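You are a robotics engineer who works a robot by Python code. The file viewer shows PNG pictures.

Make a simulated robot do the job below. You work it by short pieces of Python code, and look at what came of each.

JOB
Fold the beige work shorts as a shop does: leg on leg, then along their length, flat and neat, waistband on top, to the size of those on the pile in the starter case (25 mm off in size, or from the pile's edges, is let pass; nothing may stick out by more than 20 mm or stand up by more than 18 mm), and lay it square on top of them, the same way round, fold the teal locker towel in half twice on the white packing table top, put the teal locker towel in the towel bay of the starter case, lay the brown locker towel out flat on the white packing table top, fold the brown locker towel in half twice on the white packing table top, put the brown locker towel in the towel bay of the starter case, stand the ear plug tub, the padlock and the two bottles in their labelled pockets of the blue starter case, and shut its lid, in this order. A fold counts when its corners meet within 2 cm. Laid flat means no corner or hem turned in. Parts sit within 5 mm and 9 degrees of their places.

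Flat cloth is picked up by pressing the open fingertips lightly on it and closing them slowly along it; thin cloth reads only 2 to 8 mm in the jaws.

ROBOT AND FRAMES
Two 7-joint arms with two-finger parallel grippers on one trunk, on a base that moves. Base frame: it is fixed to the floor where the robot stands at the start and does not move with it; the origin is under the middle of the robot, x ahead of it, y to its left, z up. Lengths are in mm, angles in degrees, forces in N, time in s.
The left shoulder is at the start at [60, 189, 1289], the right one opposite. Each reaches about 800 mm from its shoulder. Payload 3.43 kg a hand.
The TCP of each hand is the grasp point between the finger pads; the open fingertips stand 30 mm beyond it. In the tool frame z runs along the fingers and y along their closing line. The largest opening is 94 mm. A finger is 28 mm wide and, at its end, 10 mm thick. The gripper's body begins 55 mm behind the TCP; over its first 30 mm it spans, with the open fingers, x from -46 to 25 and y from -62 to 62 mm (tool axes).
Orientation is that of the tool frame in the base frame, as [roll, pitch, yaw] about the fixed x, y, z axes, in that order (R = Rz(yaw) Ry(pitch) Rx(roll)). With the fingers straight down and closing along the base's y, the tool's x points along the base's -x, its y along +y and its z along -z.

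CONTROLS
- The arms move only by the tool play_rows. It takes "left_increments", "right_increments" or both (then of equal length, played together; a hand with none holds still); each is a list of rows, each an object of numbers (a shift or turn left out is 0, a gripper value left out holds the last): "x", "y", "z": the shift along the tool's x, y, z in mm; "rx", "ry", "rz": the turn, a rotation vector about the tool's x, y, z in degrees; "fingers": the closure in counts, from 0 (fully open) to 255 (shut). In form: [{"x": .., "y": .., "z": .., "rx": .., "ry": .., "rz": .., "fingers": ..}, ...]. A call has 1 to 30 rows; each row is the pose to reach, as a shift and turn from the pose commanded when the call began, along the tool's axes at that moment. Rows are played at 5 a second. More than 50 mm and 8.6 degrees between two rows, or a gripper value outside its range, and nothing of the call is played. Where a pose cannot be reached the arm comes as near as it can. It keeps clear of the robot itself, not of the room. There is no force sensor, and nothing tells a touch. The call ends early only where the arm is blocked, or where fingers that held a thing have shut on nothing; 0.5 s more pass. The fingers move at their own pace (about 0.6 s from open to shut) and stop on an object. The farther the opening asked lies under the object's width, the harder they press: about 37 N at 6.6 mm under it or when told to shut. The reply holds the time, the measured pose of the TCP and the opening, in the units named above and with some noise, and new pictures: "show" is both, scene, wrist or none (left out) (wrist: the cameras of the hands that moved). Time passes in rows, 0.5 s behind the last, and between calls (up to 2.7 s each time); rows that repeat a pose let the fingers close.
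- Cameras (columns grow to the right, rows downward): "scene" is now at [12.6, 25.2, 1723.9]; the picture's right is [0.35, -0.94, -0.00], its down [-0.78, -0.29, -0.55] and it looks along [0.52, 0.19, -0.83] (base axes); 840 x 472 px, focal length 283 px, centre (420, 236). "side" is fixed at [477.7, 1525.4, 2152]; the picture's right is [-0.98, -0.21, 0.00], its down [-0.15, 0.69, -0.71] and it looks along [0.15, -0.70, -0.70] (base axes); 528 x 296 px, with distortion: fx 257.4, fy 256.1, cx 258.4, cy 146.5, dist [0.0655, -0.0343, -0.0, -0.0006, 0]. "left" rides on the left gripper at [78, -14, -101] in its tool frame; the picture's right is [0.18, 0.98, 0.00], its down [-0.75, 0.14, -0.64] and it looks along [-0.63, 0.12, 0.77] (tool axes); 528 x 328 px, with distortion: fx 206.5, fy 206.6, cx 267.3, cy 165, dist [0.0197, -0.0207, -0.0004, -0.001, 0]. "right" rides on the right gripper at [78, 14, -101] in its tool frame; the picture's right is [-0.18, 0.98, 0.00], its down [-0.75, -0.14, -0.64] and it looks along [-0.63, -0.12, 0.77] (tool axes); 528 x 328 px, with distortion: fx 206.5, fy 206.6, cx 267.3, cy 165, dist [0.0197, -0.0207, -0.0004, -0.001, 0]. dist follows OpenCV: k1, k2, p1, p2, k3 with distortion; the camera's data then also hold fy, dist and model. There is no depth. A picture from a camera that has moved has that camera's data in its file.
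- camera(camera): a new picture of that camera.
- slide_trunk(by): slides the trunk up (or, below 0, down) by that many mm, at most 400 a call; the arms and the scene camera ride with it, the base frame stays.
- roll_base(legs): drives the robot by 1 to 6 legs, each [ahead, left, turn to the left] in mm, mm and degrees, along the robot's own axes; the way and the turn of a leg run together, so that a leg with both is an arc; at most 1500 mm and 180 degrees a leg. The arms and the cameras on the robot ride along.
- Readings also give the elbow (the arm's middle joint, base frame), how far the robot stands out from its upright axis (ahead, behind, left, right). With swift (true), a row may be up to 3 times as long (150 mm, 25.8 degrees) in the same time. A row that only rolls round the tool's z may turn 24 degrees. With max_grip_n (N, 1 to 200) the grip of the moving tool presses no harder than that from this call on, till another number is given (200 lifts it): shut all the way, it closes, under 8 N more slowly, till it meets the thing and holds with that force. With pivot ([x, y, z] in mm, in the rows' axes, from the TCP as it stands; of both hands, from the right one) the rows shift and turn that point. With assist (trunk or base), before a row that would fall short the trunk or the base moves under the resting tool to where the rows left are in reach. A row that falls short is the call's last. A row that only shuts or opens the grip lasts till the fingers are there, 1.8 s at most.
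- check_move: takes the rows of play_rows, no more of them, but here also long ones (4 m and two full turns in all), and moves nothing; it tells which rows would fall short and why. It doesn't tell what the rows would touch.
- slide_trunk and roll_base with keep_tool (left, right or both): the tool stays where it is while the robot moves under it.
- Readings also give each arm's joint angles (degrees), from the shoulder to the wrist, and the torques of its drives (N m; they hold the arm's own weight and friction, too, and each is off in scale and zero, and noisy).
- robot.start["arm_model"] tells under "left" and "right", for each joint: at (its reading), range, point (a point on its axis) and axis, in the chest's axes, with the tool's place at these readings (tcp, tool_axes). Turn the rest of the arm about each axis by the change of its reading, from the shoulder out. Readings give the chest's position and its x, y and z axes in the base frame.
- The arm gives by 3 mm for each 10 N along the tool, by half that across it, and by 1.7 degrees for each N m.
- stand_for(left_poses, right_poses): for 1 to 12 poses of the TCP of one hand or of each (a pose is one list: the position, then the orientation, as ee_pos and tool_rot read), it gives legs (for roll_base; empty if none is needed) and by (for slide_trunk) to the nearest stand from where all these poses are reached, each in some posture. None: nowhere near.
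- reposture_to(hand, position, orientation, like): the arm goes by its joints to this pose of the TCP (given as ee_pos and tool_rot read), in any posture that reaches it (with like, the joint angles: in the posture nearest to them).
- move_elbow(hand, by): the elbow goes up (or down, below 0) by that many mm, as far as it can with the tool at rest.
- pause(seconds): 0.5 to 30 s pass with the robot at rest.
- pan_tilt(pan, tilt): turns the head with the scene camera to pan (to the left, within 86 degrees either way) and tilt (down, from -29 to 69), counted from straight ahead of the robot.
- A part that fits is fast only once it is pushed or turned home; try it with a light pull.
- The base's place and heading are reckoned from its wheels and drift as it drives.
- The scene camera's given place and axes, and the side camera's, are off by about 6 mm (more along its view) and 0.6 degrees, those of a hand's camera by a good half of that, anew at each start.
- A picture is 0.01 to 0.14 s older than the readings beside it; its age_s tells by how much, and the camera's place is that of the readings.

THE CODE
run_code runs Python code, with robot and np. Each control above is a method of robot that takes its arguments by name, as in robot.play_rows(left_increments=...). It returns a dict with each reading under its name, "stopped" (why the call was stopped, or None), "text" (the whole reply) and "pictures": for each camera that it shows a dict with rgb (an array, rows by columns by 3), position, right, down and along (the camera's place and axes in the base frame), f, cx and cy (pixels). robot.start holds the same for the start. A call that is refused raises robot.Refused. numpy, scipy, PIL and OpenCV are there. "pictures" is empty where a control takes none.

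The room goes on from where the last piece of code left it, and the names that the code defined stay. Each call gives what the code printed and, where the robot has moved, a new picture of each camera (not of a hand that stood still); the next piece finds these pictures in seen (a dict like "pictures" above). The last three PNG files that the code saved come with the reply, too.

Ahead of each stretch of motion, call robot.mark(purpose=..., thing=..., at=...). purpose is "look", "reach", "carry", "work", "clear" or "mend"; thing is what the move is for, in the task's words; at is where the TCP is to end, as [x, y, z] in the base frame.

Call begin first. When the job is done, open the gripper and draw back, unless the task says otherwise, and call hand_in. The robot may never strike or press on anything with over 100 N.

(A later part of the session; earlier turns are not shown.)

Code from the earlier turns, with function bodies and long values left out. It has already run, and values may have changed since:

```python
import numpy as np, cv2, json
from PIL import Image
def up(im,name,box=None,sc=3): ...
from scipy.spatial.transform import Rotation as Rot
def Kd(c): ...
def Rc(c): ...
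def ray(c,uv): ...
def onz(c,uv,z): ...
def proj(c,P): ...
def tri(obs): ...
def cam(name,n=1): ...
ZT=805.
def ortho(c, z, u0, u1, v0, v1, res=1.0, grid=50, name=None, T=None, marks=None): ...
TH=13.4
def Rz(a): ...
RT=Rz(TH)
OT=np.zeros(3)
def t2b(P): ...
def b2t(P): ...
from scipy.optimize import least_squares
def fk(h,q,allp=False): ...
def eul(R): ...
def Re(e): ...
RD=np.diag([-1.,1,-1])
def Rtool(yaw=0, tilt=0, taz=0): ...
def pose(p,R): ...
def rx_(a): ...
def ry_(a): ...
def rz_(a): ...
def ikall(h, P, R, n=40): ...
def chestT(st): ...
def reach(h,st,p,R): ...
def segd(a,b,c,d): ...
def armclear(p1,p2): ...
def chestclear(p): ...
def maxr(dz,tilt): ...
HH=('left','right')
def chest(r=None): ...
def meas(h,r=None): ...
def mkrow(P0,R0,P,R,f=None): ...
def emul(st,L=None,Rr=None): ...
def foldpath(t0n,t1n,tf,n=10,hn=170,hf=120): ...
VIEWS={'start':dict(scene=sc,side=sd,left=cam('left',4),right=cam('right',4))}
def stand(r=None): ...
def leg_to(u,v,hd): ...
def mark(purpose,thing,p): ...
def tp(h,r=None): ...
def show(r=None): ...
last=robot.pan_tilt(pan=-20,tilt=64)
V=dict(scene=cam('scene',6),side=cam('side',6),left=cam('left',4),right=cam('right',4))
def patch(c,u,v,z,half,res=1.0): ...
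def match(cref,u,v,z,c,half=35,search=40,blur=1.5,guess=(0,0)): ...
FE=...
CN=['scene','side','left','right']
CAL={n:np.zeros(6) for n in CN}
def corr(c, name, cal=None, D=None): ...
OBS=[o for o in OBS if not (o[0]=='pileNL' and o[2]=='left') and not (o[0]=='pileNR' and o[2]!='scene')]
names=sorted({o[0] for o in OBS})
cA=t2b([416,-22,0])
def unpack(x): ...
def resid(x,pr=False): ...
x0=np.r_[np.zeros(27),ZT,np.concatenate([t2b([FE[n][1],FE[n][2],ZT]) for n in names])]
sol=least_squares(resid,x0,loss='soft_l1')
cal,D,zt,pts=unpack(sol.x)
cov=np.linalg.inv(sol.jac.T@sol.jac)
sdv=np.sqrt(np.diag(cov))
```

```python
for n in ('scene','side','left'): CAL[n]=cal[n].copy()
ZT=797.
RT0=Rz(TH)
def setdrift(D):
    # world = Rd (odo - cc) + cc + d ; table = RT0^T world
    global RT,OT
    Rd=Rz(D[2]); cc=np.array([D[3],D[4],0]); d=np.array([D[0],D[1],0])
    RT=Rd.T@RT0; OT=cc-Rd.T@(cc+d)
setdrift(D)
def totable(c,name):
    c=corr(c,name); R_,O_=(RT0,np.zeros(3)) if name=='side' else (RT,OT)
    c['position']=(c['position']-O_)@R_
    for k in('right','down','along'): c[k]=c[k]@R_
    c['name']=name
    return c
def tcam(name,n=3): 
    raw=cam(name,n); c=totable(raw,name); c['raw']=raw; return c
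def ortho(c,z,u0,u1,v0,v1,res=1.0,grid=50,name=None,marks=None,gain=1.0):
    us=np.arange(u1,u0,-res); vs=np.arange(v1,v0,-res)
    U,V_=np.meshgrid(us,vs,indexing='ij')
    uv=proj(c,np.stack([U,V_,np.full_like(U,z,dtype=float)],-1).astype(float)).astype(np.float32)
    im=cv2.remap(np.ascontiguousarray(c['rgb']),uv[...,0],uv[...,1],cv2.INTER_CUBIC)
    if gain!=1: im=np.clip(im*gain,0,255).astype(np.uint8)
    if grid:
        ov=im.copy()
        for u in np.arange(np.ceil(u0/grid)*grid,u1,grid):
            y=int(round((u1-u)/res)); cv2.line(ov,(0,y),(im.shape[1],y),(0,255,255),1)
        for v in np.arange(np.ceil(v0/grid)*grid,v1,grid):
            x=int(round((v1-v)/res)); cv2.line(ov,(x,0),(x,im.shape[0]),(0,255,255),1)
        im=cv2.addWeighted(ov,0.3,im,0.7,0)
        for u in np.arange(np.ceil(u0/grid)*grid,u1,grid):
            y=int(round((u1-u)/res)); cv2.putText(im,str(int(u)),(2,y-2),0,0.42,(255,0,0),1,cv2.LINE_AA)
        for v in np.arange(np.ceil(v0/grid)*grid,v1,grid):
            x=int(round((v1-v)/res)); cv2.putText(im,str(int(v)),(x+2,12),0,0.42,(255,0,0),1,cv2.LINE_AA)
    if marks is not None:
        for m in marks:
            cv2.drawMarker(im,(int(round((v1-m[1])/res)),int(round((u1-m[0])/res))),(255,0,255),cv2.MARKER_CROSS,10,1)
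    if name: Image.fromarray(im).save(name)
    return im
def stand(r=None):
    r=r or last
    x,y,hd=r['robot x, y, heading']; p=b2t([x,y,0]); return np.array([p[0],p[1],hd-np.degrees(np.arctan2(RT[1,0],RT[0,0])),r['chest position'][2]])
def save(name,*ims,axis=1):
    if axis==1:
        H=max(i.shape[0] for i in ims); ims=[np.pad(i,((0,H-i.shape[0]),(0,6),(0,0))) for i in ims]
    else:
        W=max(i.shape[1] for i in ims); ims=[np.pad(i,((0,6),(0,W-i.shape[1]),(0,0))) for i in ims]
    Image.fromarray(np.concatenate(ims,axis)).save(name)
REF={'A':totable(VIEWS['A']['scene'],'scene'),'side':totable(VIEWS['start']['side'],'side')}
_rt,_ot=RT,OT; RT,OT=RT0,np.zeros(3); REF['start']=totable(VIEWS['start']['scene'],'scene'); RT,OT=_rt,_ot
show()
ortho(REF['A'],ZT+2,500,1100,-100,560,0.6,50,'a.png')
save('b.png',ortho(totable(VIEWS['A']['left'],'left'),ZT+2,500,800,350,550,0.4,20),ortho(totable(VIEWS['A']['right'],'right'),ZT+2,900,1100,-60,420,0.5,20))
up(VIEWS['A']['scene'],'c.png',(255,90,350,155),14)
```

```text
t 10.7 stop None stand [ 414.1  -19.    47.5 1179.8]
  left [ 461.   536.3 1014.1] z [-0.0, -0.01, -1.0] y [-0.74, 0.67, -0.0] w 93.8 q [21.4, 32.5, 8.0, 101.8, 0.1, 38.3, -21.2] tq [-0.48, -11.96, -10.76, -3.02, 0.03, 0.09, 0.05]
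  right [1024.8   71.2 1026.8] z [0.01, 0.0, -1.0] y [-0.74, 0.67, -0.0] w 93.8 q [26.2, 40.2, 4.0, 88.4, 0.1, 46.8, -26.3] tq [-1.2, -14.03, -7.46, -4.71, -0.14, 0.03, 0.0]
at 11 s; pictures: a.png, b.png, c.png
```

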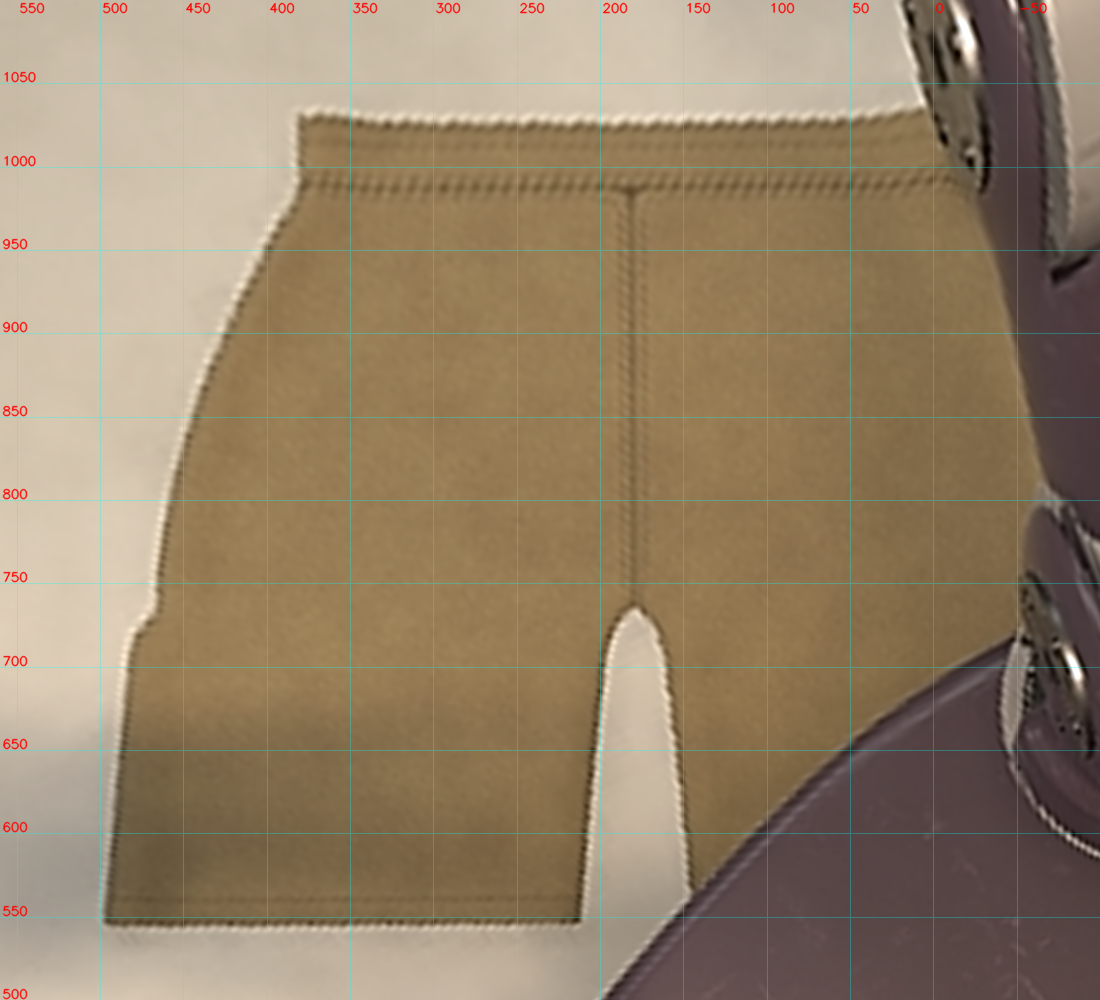

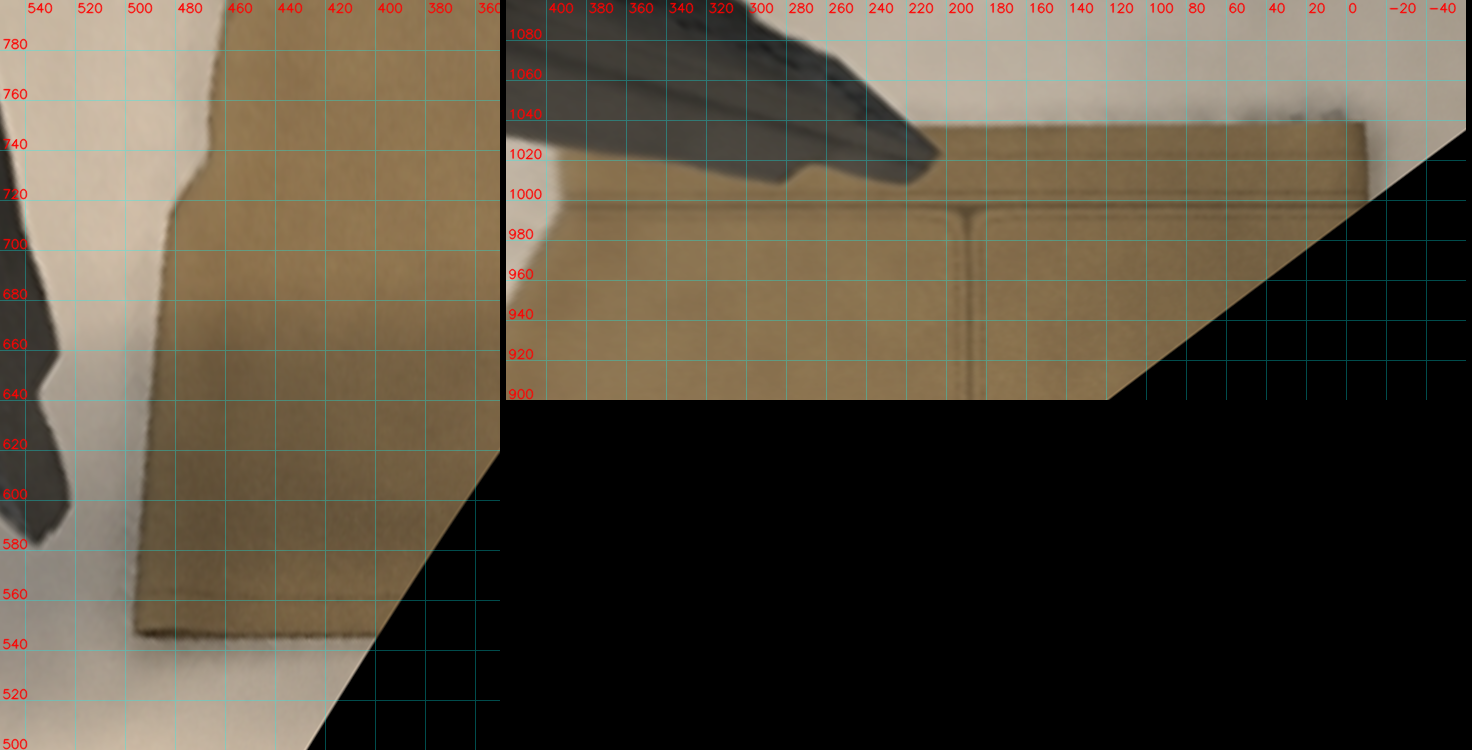

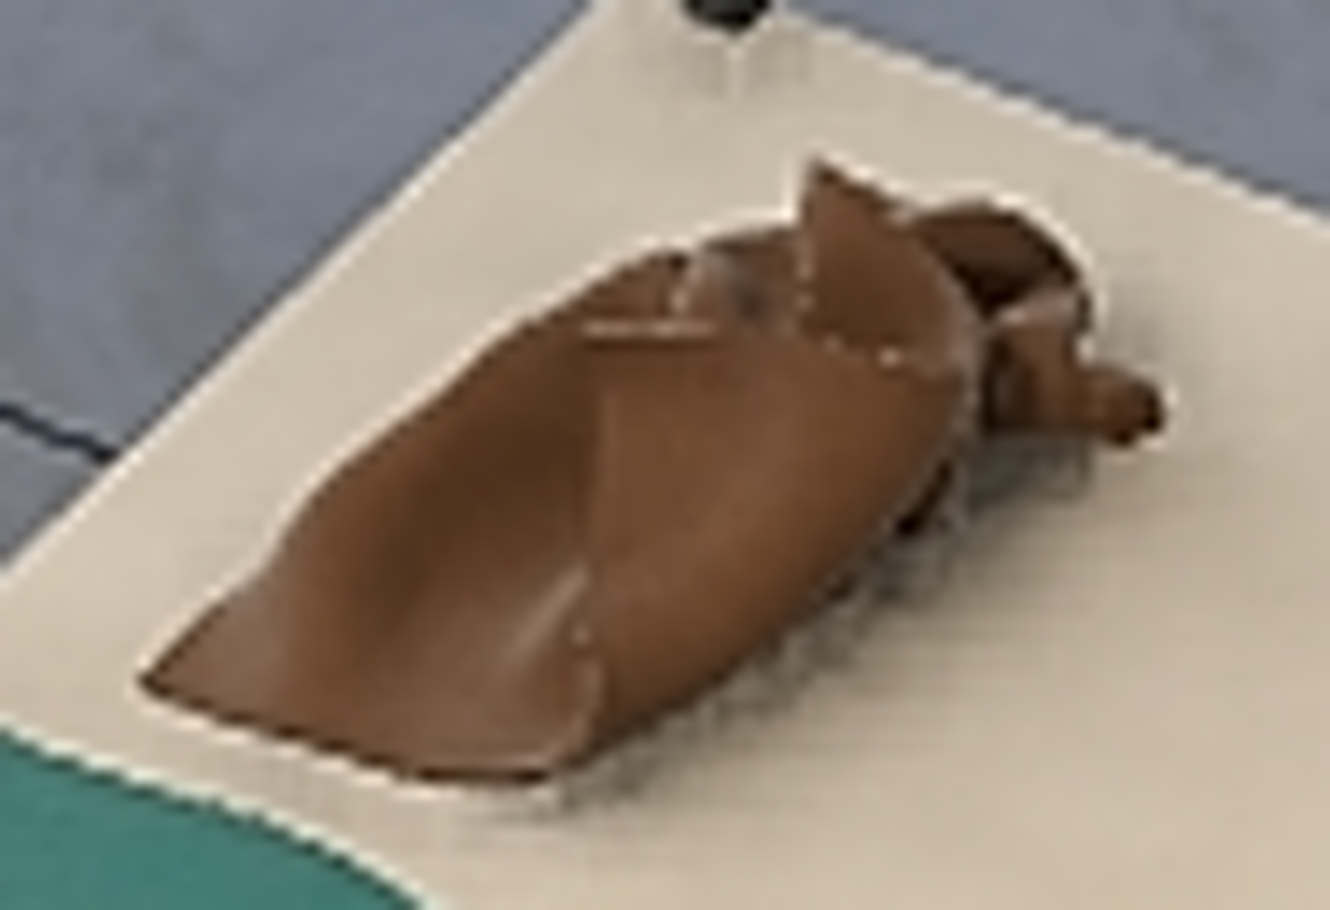

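```python
from scipy.interpolate import CubicSpline, PchipInterpolator
from scipy.spatial.transform import Slerp
TIP=30.
def cnt(w): return float(np.clip(255*(1-w/94.),0,255))
CMD={}; WID={'left':94.,'right':94.}
def sync(hs=HH):
    for h in hs: P,R=tp(h); CMD[h]=(P+R[:,2]*TIP,R)
def tip(h,r=None):
    P,R=tp(h,r); return P+R[:,2]*TIP
def spline(h,wps,n,ease=True,ts=None):
    # wps: list of (tip, R or None, width or None); gives n rows from the commanded pose
    P=[CMD[h][0]];R=[CMD[h][1]];W=[WID[h]]
    for w in wps:
        P.append(np.array(w[0],float)); R.append(R[-1] if len(w)<2 or w[1] is None else w[1]); W.append(W[-1] if len(w)<3 or w[2] is None else w[2])
    P=np.array(P); Rr=Rot.from_matrix(R)
    if ts is None:
        d=np.maximum(np.linalg.norm(np.diff(P,axis=0),axis=1),np.degrees((Rr[:-1].inv()*Rr[1:]).magnitude())*5.8)+1e-3
        T=np.r_[0,np.cumsum(d)]/d.sum()
    else: T=np.r_[0,ts]
    t=np.arange(1,n+1)/n
    if ease: t=0.45*t+0.55*t*t*(3-2*t)
    t=np.clip(t,0,T[-1])
    pp=PchipInterpolator(T,P)(t); rr=Slerp(T,Rr)(t).as_matrix(); ww=np.interp(t,T,W)
    return [(p,r_,w) for p,r_,w in zip(pp,rr,ww)]
def rows_of(h,seq):
    p0,R0_=CMD[h]; P0_=p0-R0_[:,2]*TIP
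    return [mkrow(P0_,R0_,p-R[:,2]*TIP,R,cnt(w)) for p,R,w in seq]
def steps(h,seq):
    p0,R0_=CMD[h]; pr=(p0-R0_[:,2]*TIP,R0_); m=0
    for p,R,w in seq:
        P=p-R[:,2]*TIP; m=max(m,np.linalg.norm(P-pr[0])/50,np.degrees(Rot.from_matrix(pr[1].T@R).magnitude())/8.6); pr=(P,R)
    return m
def plan(L=None,R=None,n=None,speed=0.8,ease=True,ts=None):
    w={h:x for h,x in(('left',L),('right',R)) if x is not None}
    if n is None:
        for n in range(2,61):
            if max(steps(h,spline(h,x,n,ease,ts)) for h,x in w.items())<=speed: break
    return {h:spline(h,x,n,ease,ts) for h,x in w.items()}
def check(sq):
    n=len(next(iter(sq.values()))); idx=np.unique(np.linspace(0,n-1,min(n,30)).round().astype(int))
    return robot.check_move(**{h+'_increments':rows_of(h,[x[i] for i in idx]) for h,x in sq.items()})['text']
def play(sq,**kw):
    global last
    n=len(next(iter(sq.values())))
    for i in range(0,n,30):
        part={h:x[i:i+30] for h,x in sq.items()}
        last=robot.play_rows(**{h+'_increments':rows_of(h,x) for h,x in part.items()},**kw)
        for h,x in part.items(): CMD[h]=(x[-1][0],x[-1][1]); WID[h]=x[-1][2]
        if last['stopped']:
            print('STOPPED',last['stopped']); sync(); return False
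    return True
def go(L=None,R=None,n=None,speed=0.8,ease=True,ts=None,**kw):
    sq=plan(L,R,n,speed,ease,ts); t=check(sq)
    if 'every row is in reach' not in t: print('NOT MOVED:',t); return False
    return play(sq,**kw)
def show(r=None):
    r=r or last
    print('t',r.get('clock'),'stop',r.get('stopped'),'stand',stand(r))
    for h in HH:
        P,R=tp(h,r); print(' ',h,'tip',tip(h,r),'err',tip(h,r)-CMD[h][0],'z',np.round(R[:,2],2).tolist(),'w',r[h+'_width'],'q',r[h+'_joint angles'],'tq',r[h+'_joint torques'])
def markt(purpose,thing,p,R=RD): mark(purpose,thing,np.array(p,float)-R[:,2]*TIP)
sync()
RF=Rtool(0,17,0)
L=[([560,480,900],Rtool(8),60),([578,468,ZT+35],Rtool(0),44)]
Rr=[([1005,300,900],Rtool(8,15,0),60),([1000,352,ZT+35],RF,44)]
sq=plan(L,Rr); print(len(sq['left']),check(sq))
print(check(plan(L+[([578,468,ZT-3],)],Rr+[([1000,352,ZT-3],)])))
```

```text
11 every row is in reach
every row is in reach
at 11 s; pictures: scene, side
```

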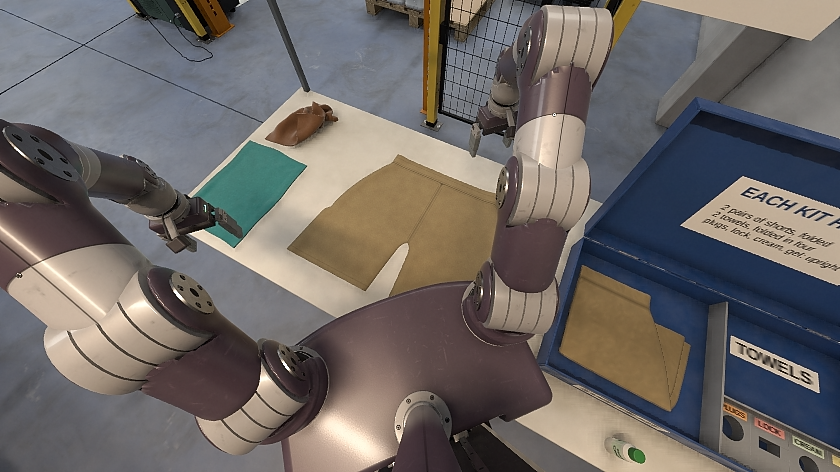

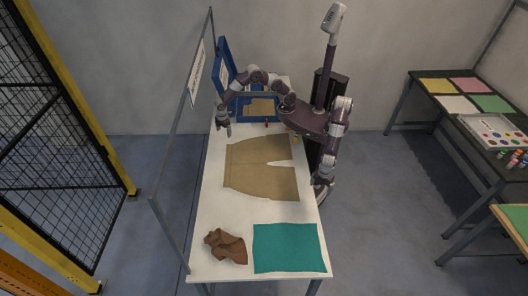

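```python
markt('reach','beige work shorts',[578,468,ZT])
play(sq); show()
cl=tcam('left');cr=tcam('right')
save('a.png',cv2.resize(cl['rgb'],None,fx=1.7,fy=1.7,interpolation=cv2.INTER_CUBIC),cv2.resize(cr['rgb'],None,fx=1.7,fy=1.7,interpolation=cv2.INTER_CUBIC))
save('b.png',ortho(cl,ZT+2,500,740,370,570,0.3,20),ortho(cr,ZT+2,880,1120,260,460,0.3,20))
```

```text
t 14.1 stop None stand [ 414.1  -19.    47.5 1179.8]
  left tip [577.9 467.5 833.1] err [-0.1 -0.5  1.1] z [-0.0, 0.0, -1.0] w 43.9 q [2.1, 50.4, 16.2, 93.6, -0.1, 19.6, -49.6] tq [-0.66, -13.49, -10.49, -1.66, -0.02, 0.07, 0.09]
  right tip [999.5 351.3 832.3] err [-0.5 -0.7  0.3] z [0.29, -0.0, -0.96] w 43.9 q [-5.5, 82.9, -0.9, 43.3, -19.0, 45.7, 65.1] tq [-0.37, -17.54, -8.59, -5.76, -0.27, 0.0, 0.01]
at 14 s; pictures: scene, right, left, side, a.png, b.png
```

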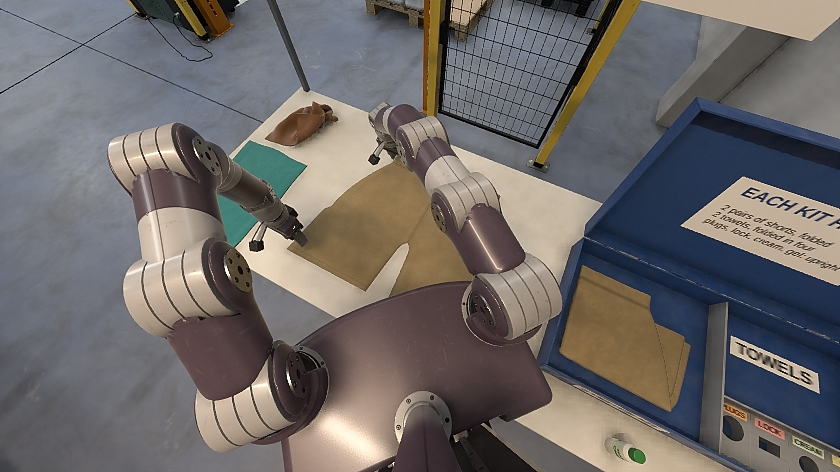

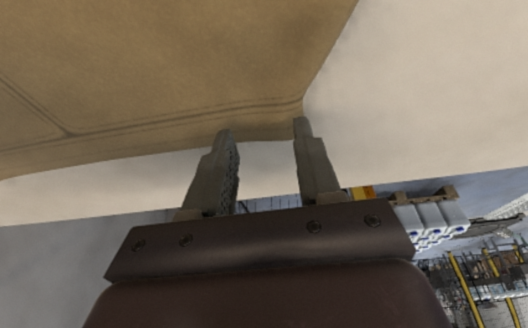

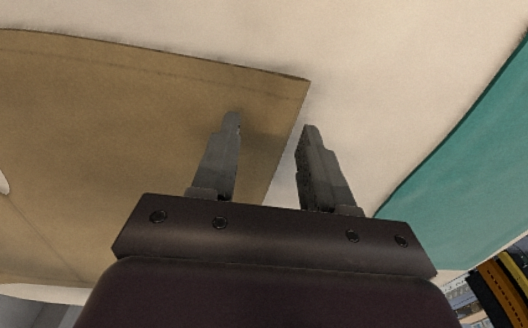

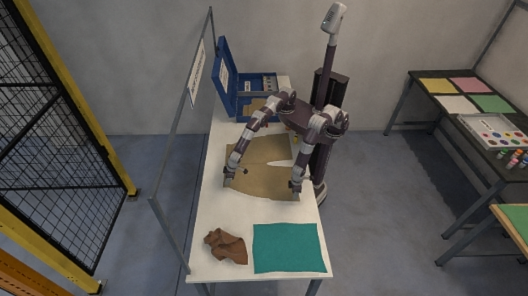

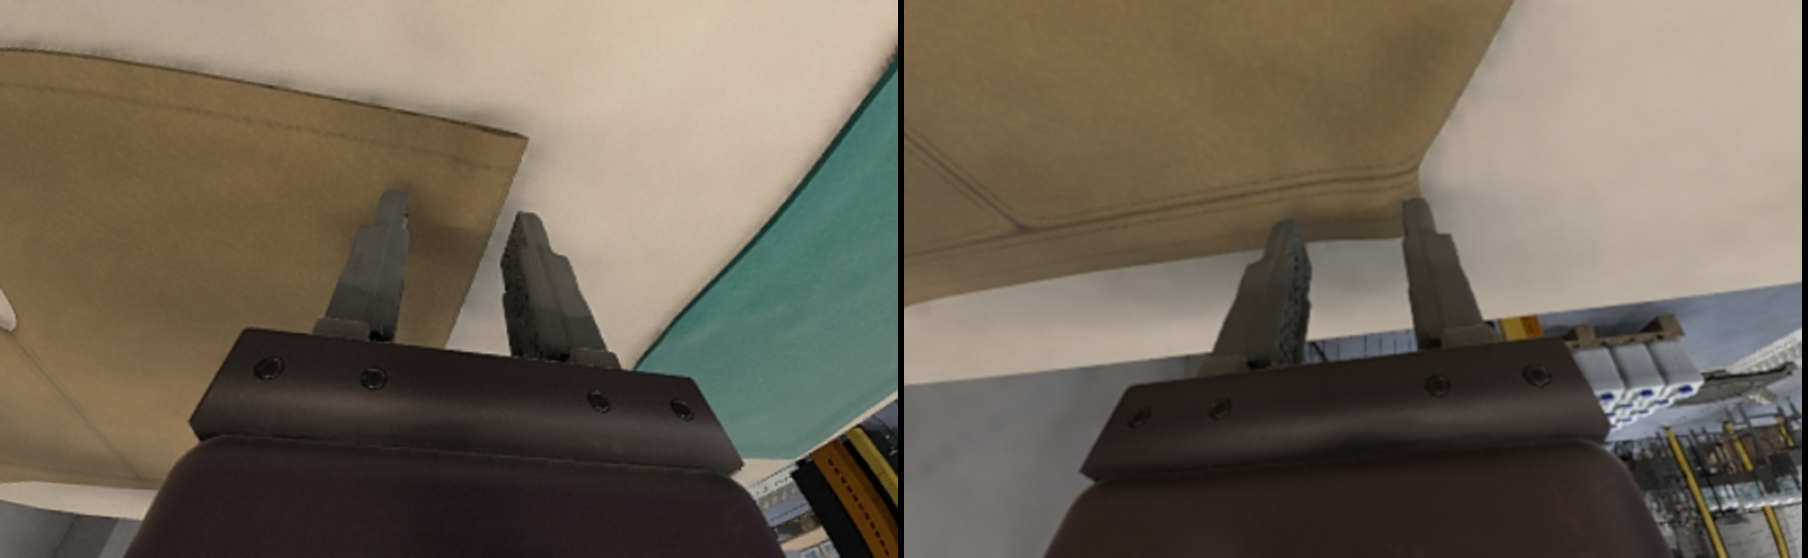

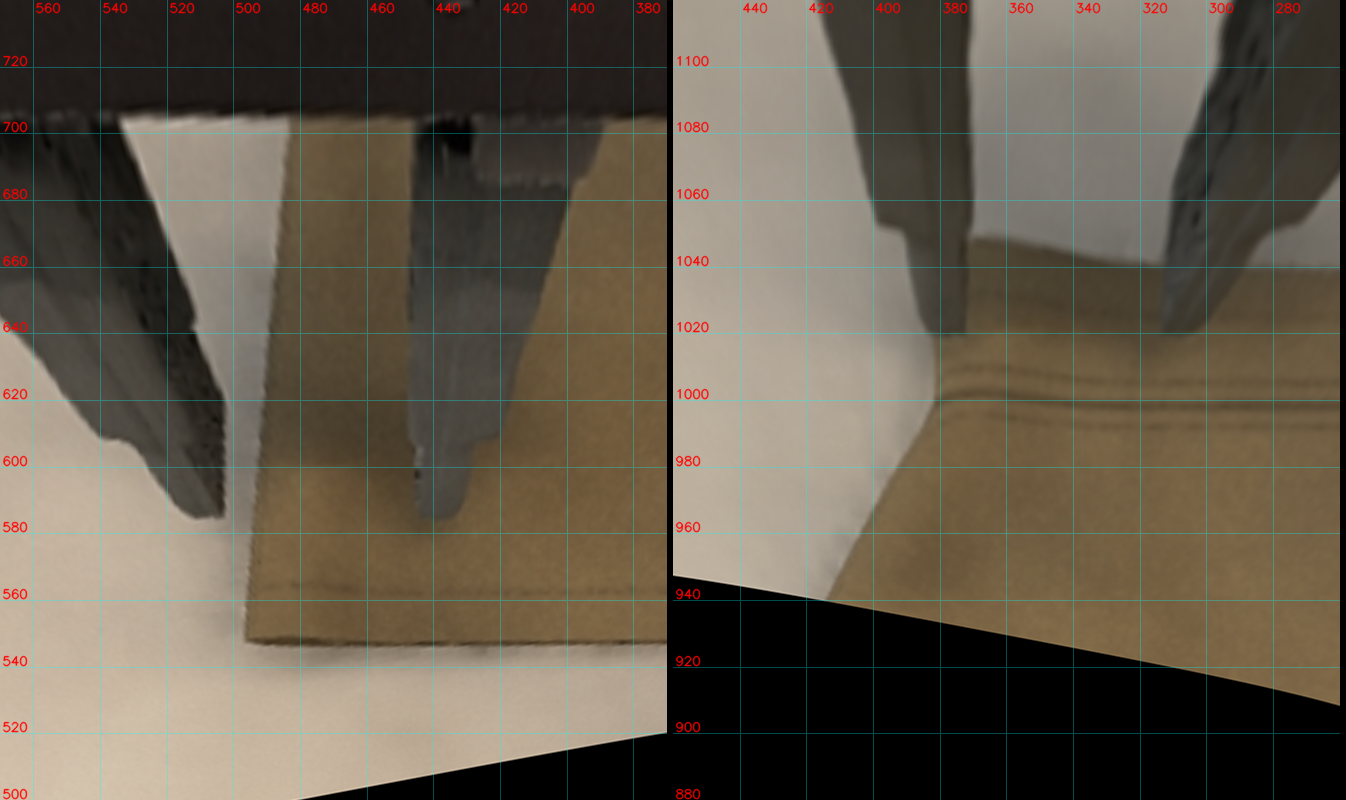

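```python
def jac(h,q):
    P0_,_=fk(h,q); return np.array([(fk(h,q+np.eye(7)[i]*0.01)[0]-P0_)/np.radians(0.01) for i in range(7)]).T/1000
def fz(h,r0,r1=None):
    r1=r1 or last
    J=jac(h,np.array(r1[h+'_joint angles'])); dt=np.array(r1[h+'_joint torques'])-np.array(r0[h+'_joint torques'])
    return -J[2,1:4]@dt[1:4]/(J[2,1:4]@J[2,1:4]),np.round(dt,2).tolist()
r0=last
go([([578,473,ZT+14],),([578,473,ZT+3],)],[([1004,358,ZT+15],),([1004,358,ZT+5],)],n=5); show()
for h in HH: print(h,fz(h,r0))
def hands(name='a.png',sc_=1.7,n=2):
    global cl,cr
    cl=tcam('left',n);cr=tcam('right',n)
    save(name,*[cv2.resize(c['rgb'][20:230,130:400],None,fx=3.3,fy=3.3,interpolation=cv2.INTER_CUBIC) for c in(cl,cr)])
hands()
```

```text
t 15.5 stop None stand [ 414.1  -19.    47.5 1180.2]
  left tip [577.  472.5 801. ] err [-1.  -0.5  1. ] z [-0.0, 0.0, -1.0] w 43.9 q [2.7, 56.0, 16.7, 89.2, -0.1, 18.0, -50.2] tq [-0.64, -13.97, -11.08, -2.0, 0.11, 0.09, 0.03]
  right tip [1003.6  358.   808.5] err [-0.4  0.   6.5] z [0.29, 0.0, -0.96] w 43.9 q [-5.6, 93.5, -5.2, 31.9, -17.8, 50.6, 63.1] tq [-1.89, -12.13, -5.2, -3.16, 0.21, -0.25, 0.01]
left (np.float64(-1.539547533248443), [0.02, -0.48, -0.59, -0.34, 0.13, 0.02, -0.06])
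right (np.float64(8.512700971096072), [-1.52, 5.41, 3.39, 2.6, 0.48, -0.25, 0.0])
at 15 s; pictures: scene, right, left, side, a.png
```

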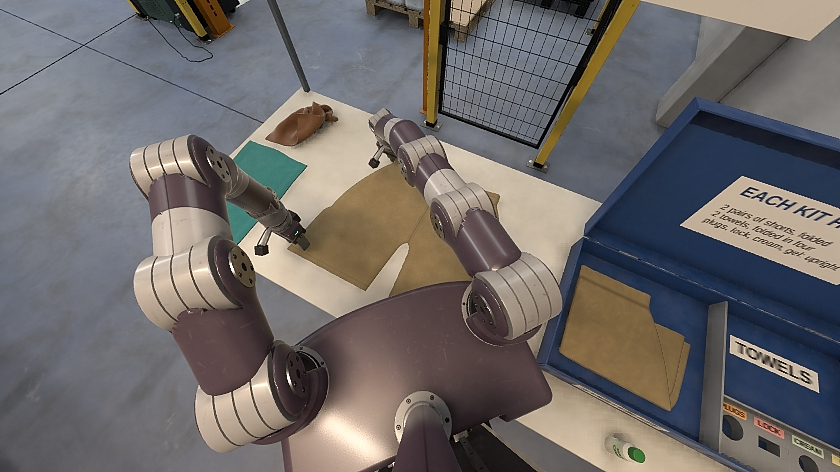

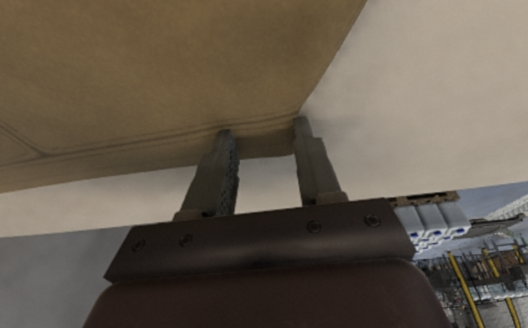

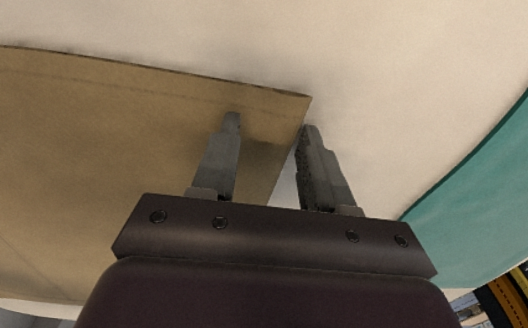

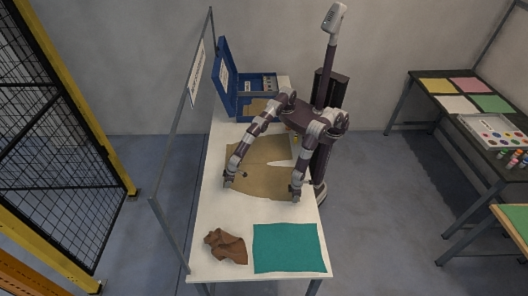

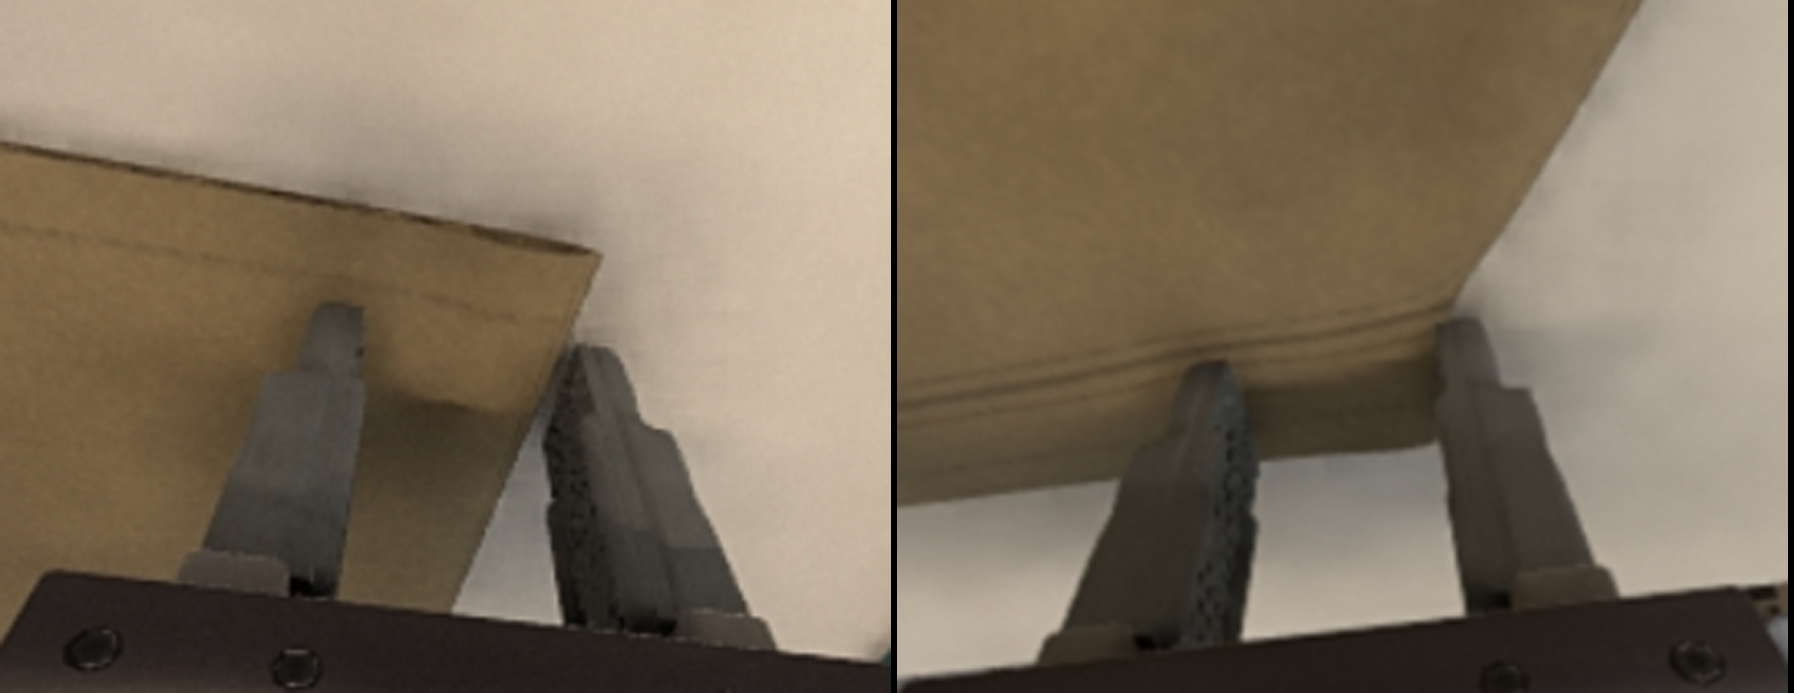

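```python
go([([578,472,ZT-4],)],[([1004,358,ZT+6],)],n=2); show()
for h in HH: print(h,fz(h,r0))
hands()
```

```text
t 16.2 stop None stand [ 414.1  -18.9   47.5 1180.1]
  left tip [577.4 472.1 799.1] err [-0.6  0.1  6.1] z [-0.0, -0.01, -1.0] w 43.9 q [2.7, 56.5, 16.6, 88.6, 0.4, 18.4, -50.8] tq [-1.7, -8.87, -6.84, -0.87, 0.29, -0.16, 0.07]
  right tip [1003.4  358.   808.6] err [-0.6 -0.   5.6] z [0.3, 0.0, -0.96] w 43.9 q [-5.6, 93.7, -5.3, 31.7, -17.8, 50.7, 63.1] tq [-1.55, -12.61, -5.19, -3.14, 0.21, 0.1, 0.04]
left (np.float64(11.503993415433374), [-1.04, 4.62, 3.65, 0.79, 0.31, -0.23, -0.02])
right (np.float64(8.0798806101453), [-1.18, 4.93, 3.4, 2.62, 0.48, 0.1, 0.03])
at 16 s; pictures: scene, side, a.png
```

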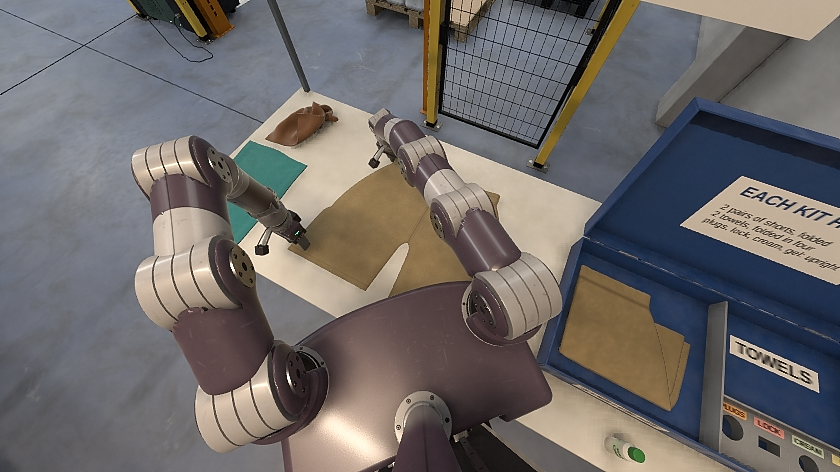

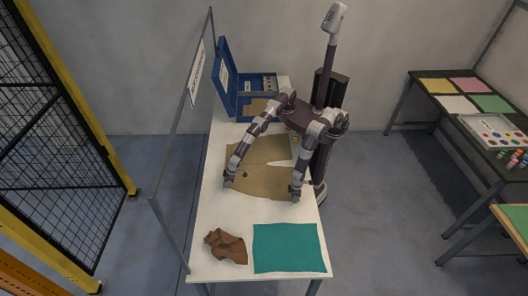

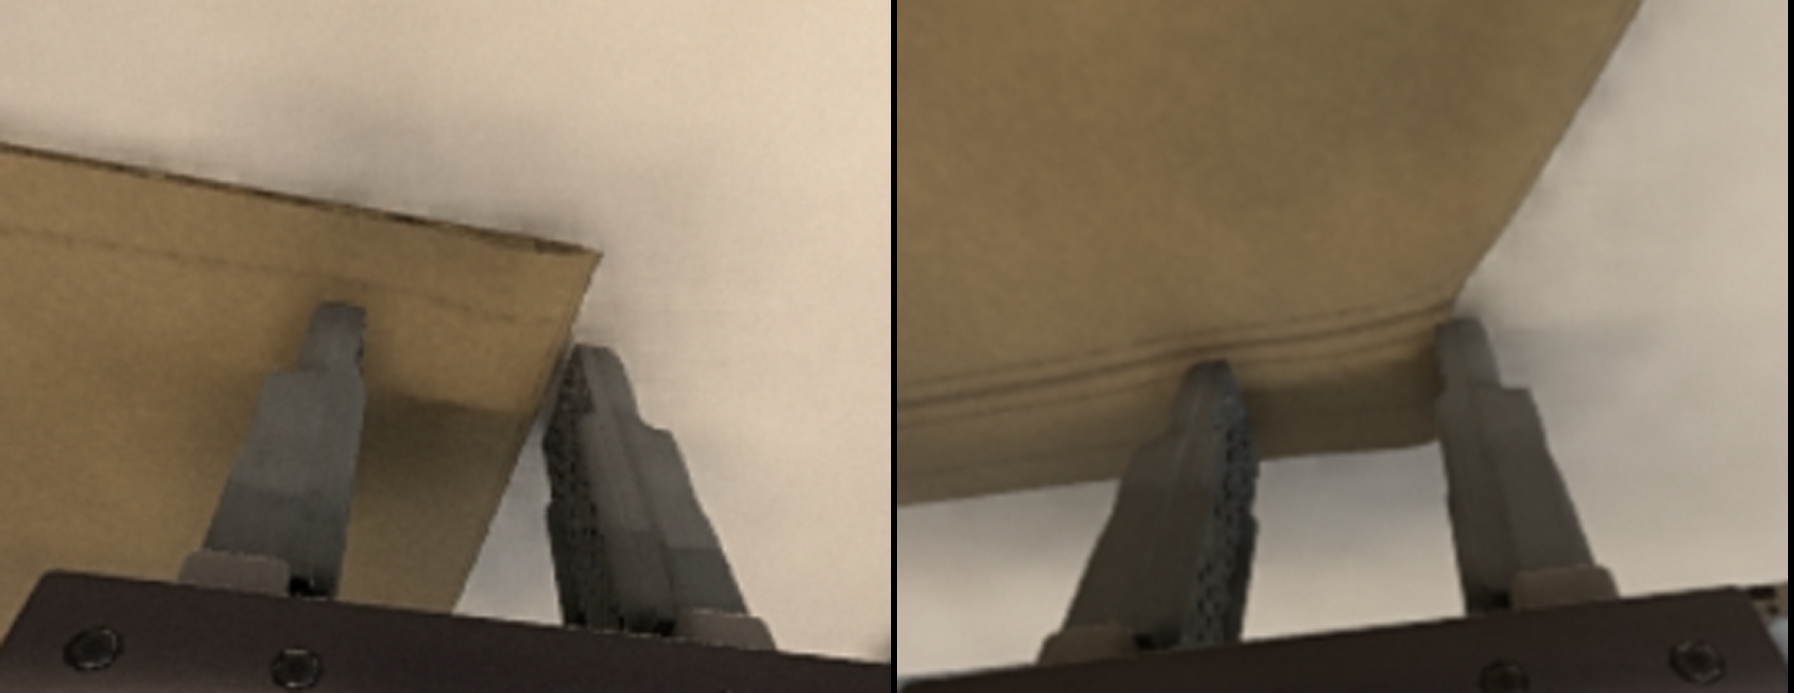

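```python
def pinchseq(h,shift,dz=0,ws=None):
    p,R=CMD[h]; w0=WID[h]
    if ws is None: ws=list(np.linspace(w0,13,max(2,int(round((w0-13)/5)))+1)[1:])+[6,0,0]
    return [(p+np.array(shift,float)*min(1,(w0-w)/(w0-6))+[0,0,dz*min(1,(i+1)/2)],R,w) for i,w in enumerate(ws)]
markt('work','beige work shorts',[578,458,ZT])
play({'left':pinchseq('left',[0,-14,0],2),'right':pinchseq('right',[0,-14,0],1)}); show()
for h in HH: print(h,fz(h,r0))
hands()
```

```text
t 23.1 stop None stand [ 414.1  -19.    47.5 1180. ]
  left tip [579.1 459.  799.4] err [1.1 1.  4.4] z [0.01, -0.0, -1.0] w 4.8 q [1.4, 54.9, 17.8, 91.1, 0.9, 15.9, -49.9] tq [-0.15, -9.51, -6.21, 0.76, -0.17, 0.48, -0.03]
  right tip [1003.5  344.9  809.2] err [-0.5  0.9  5.2] z [0.3, 0.01, -0.96] w 7.5 q [-4.8, 86.0, -0.3, 41.0, -19.4, 43.9, 65.2] tq [0.56, -14.07, -6.04, -3.18, -0.46, 0.43, 0.0]
left (np.float64(12.222293572990942), [0.51, 3.98, 4.28, 2.42, -0.15, 0.41, -0.12])
right (np.float64(6.25521752614261), [0.93, 3.47, 2.55, 2.58, -0.19, 0.43, -0.01])
at 23 s; pictures: scene, right, left, side, a.png
```

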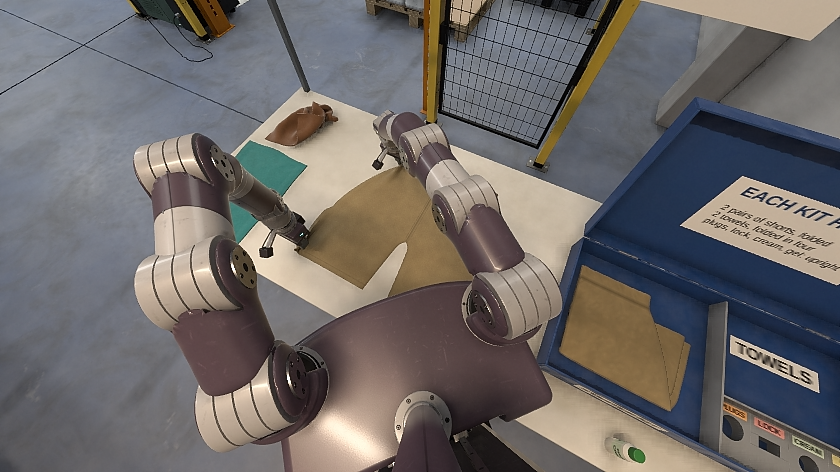

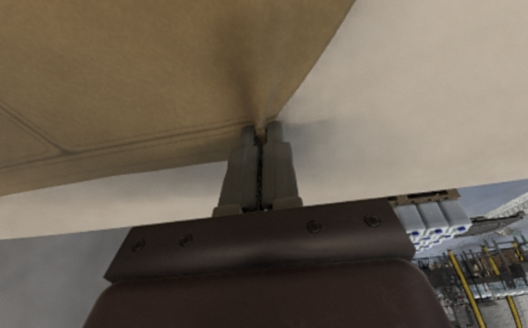

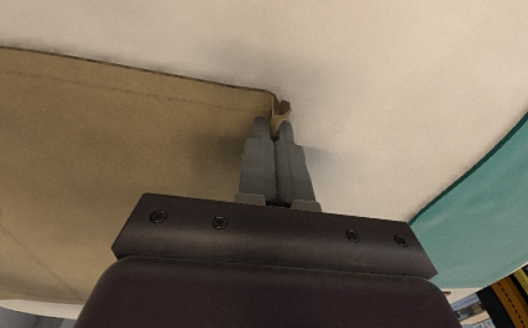

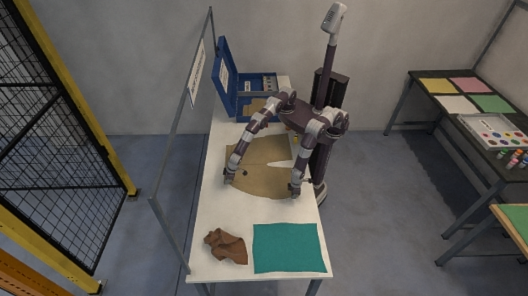

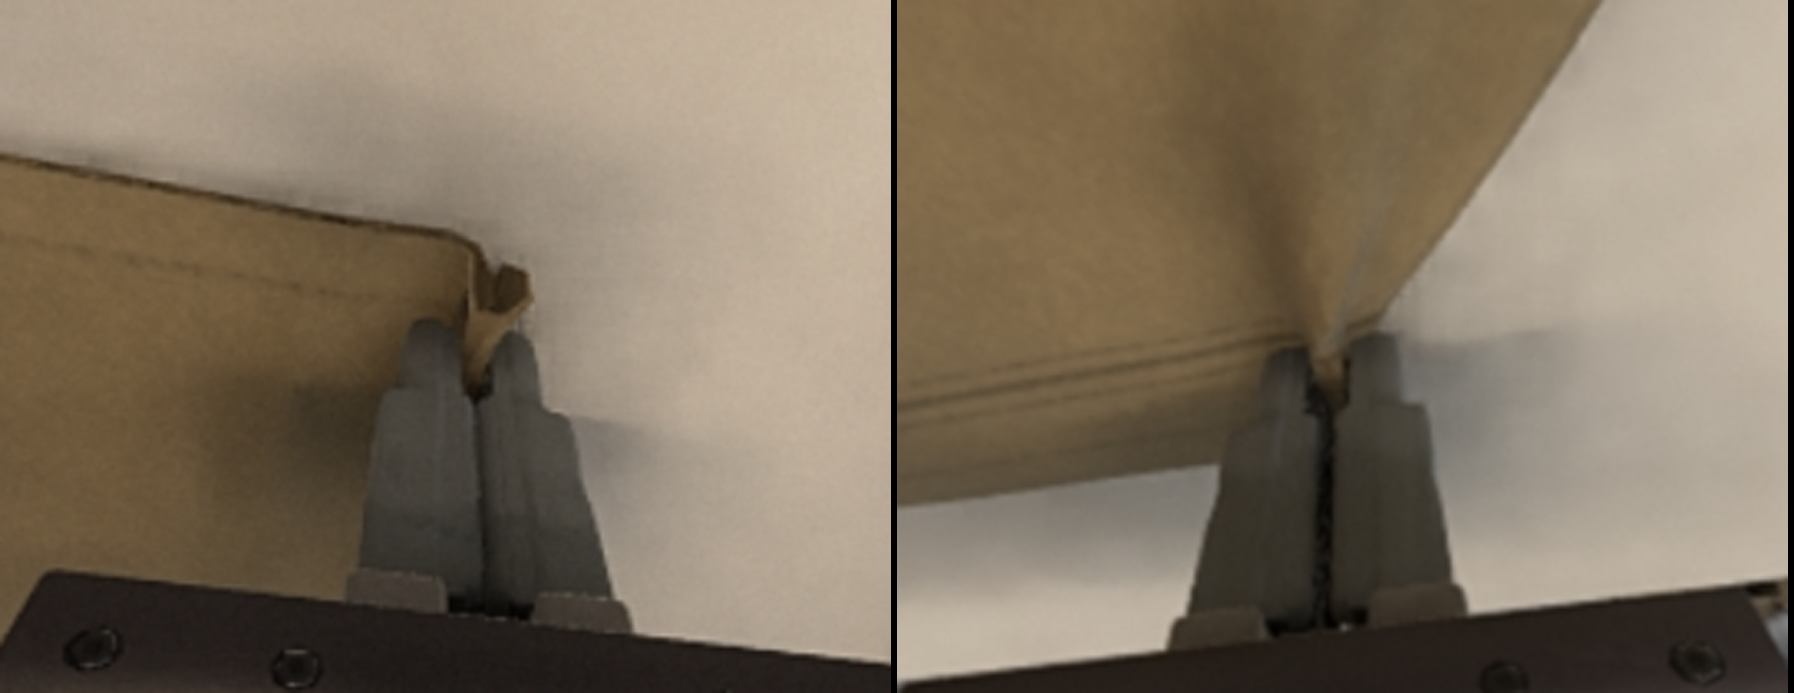

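```python
Lw=[([578,450,830],),([580,410,915],),([582,345,980],)]
Rw=[([1004,340,830],),([1006,327,858],),([1007,310,880],)]
for ride in (260,280):
    print(ride,check(plan(Lw+[([584,-20+ride,930],),([586,-105+ride,830],),([586,-130+ride,815],)],Rw+[([1010,30+ride,860],),([1010,12+ride,825],),([1010,-10+ride,815],)])))
markt('work','beige work shorts',[578,-100,ZT+15])
go(Lw,Rw,n=10); show()
hands()
```

```text
260 every row is in reach
280 every row is in reach
t 25.6 stop None stand [ 414.1  -19.    47.5 1179.8]
  left tip [581.9 344.9 981. ] err [-0.1 -0.1  1. ] z [-0.0, -0.0, -1.0] w 4.8 q [-12.3, 19.0, 15.7, 117.9, 0.3, 27.5, -35.7] tq [-0.03, -9.25, -9.64, -2.41, 0.02, 0.23, 0.02]
  right tip [1006.3  308.5  881. ] err [-0.7 -1.5  1. ] z [0.29, 0.0, -0.96] w 6.8 q [-2.2, 65.7, 6.1, 60.1, -21.0, 38.5, 65.1] tq [-0.26, -16.83, -9.2, -5.58, -0.35, -0.07, -0.03]
at 26 s; pictures: scene, right, left, side, a.png
```

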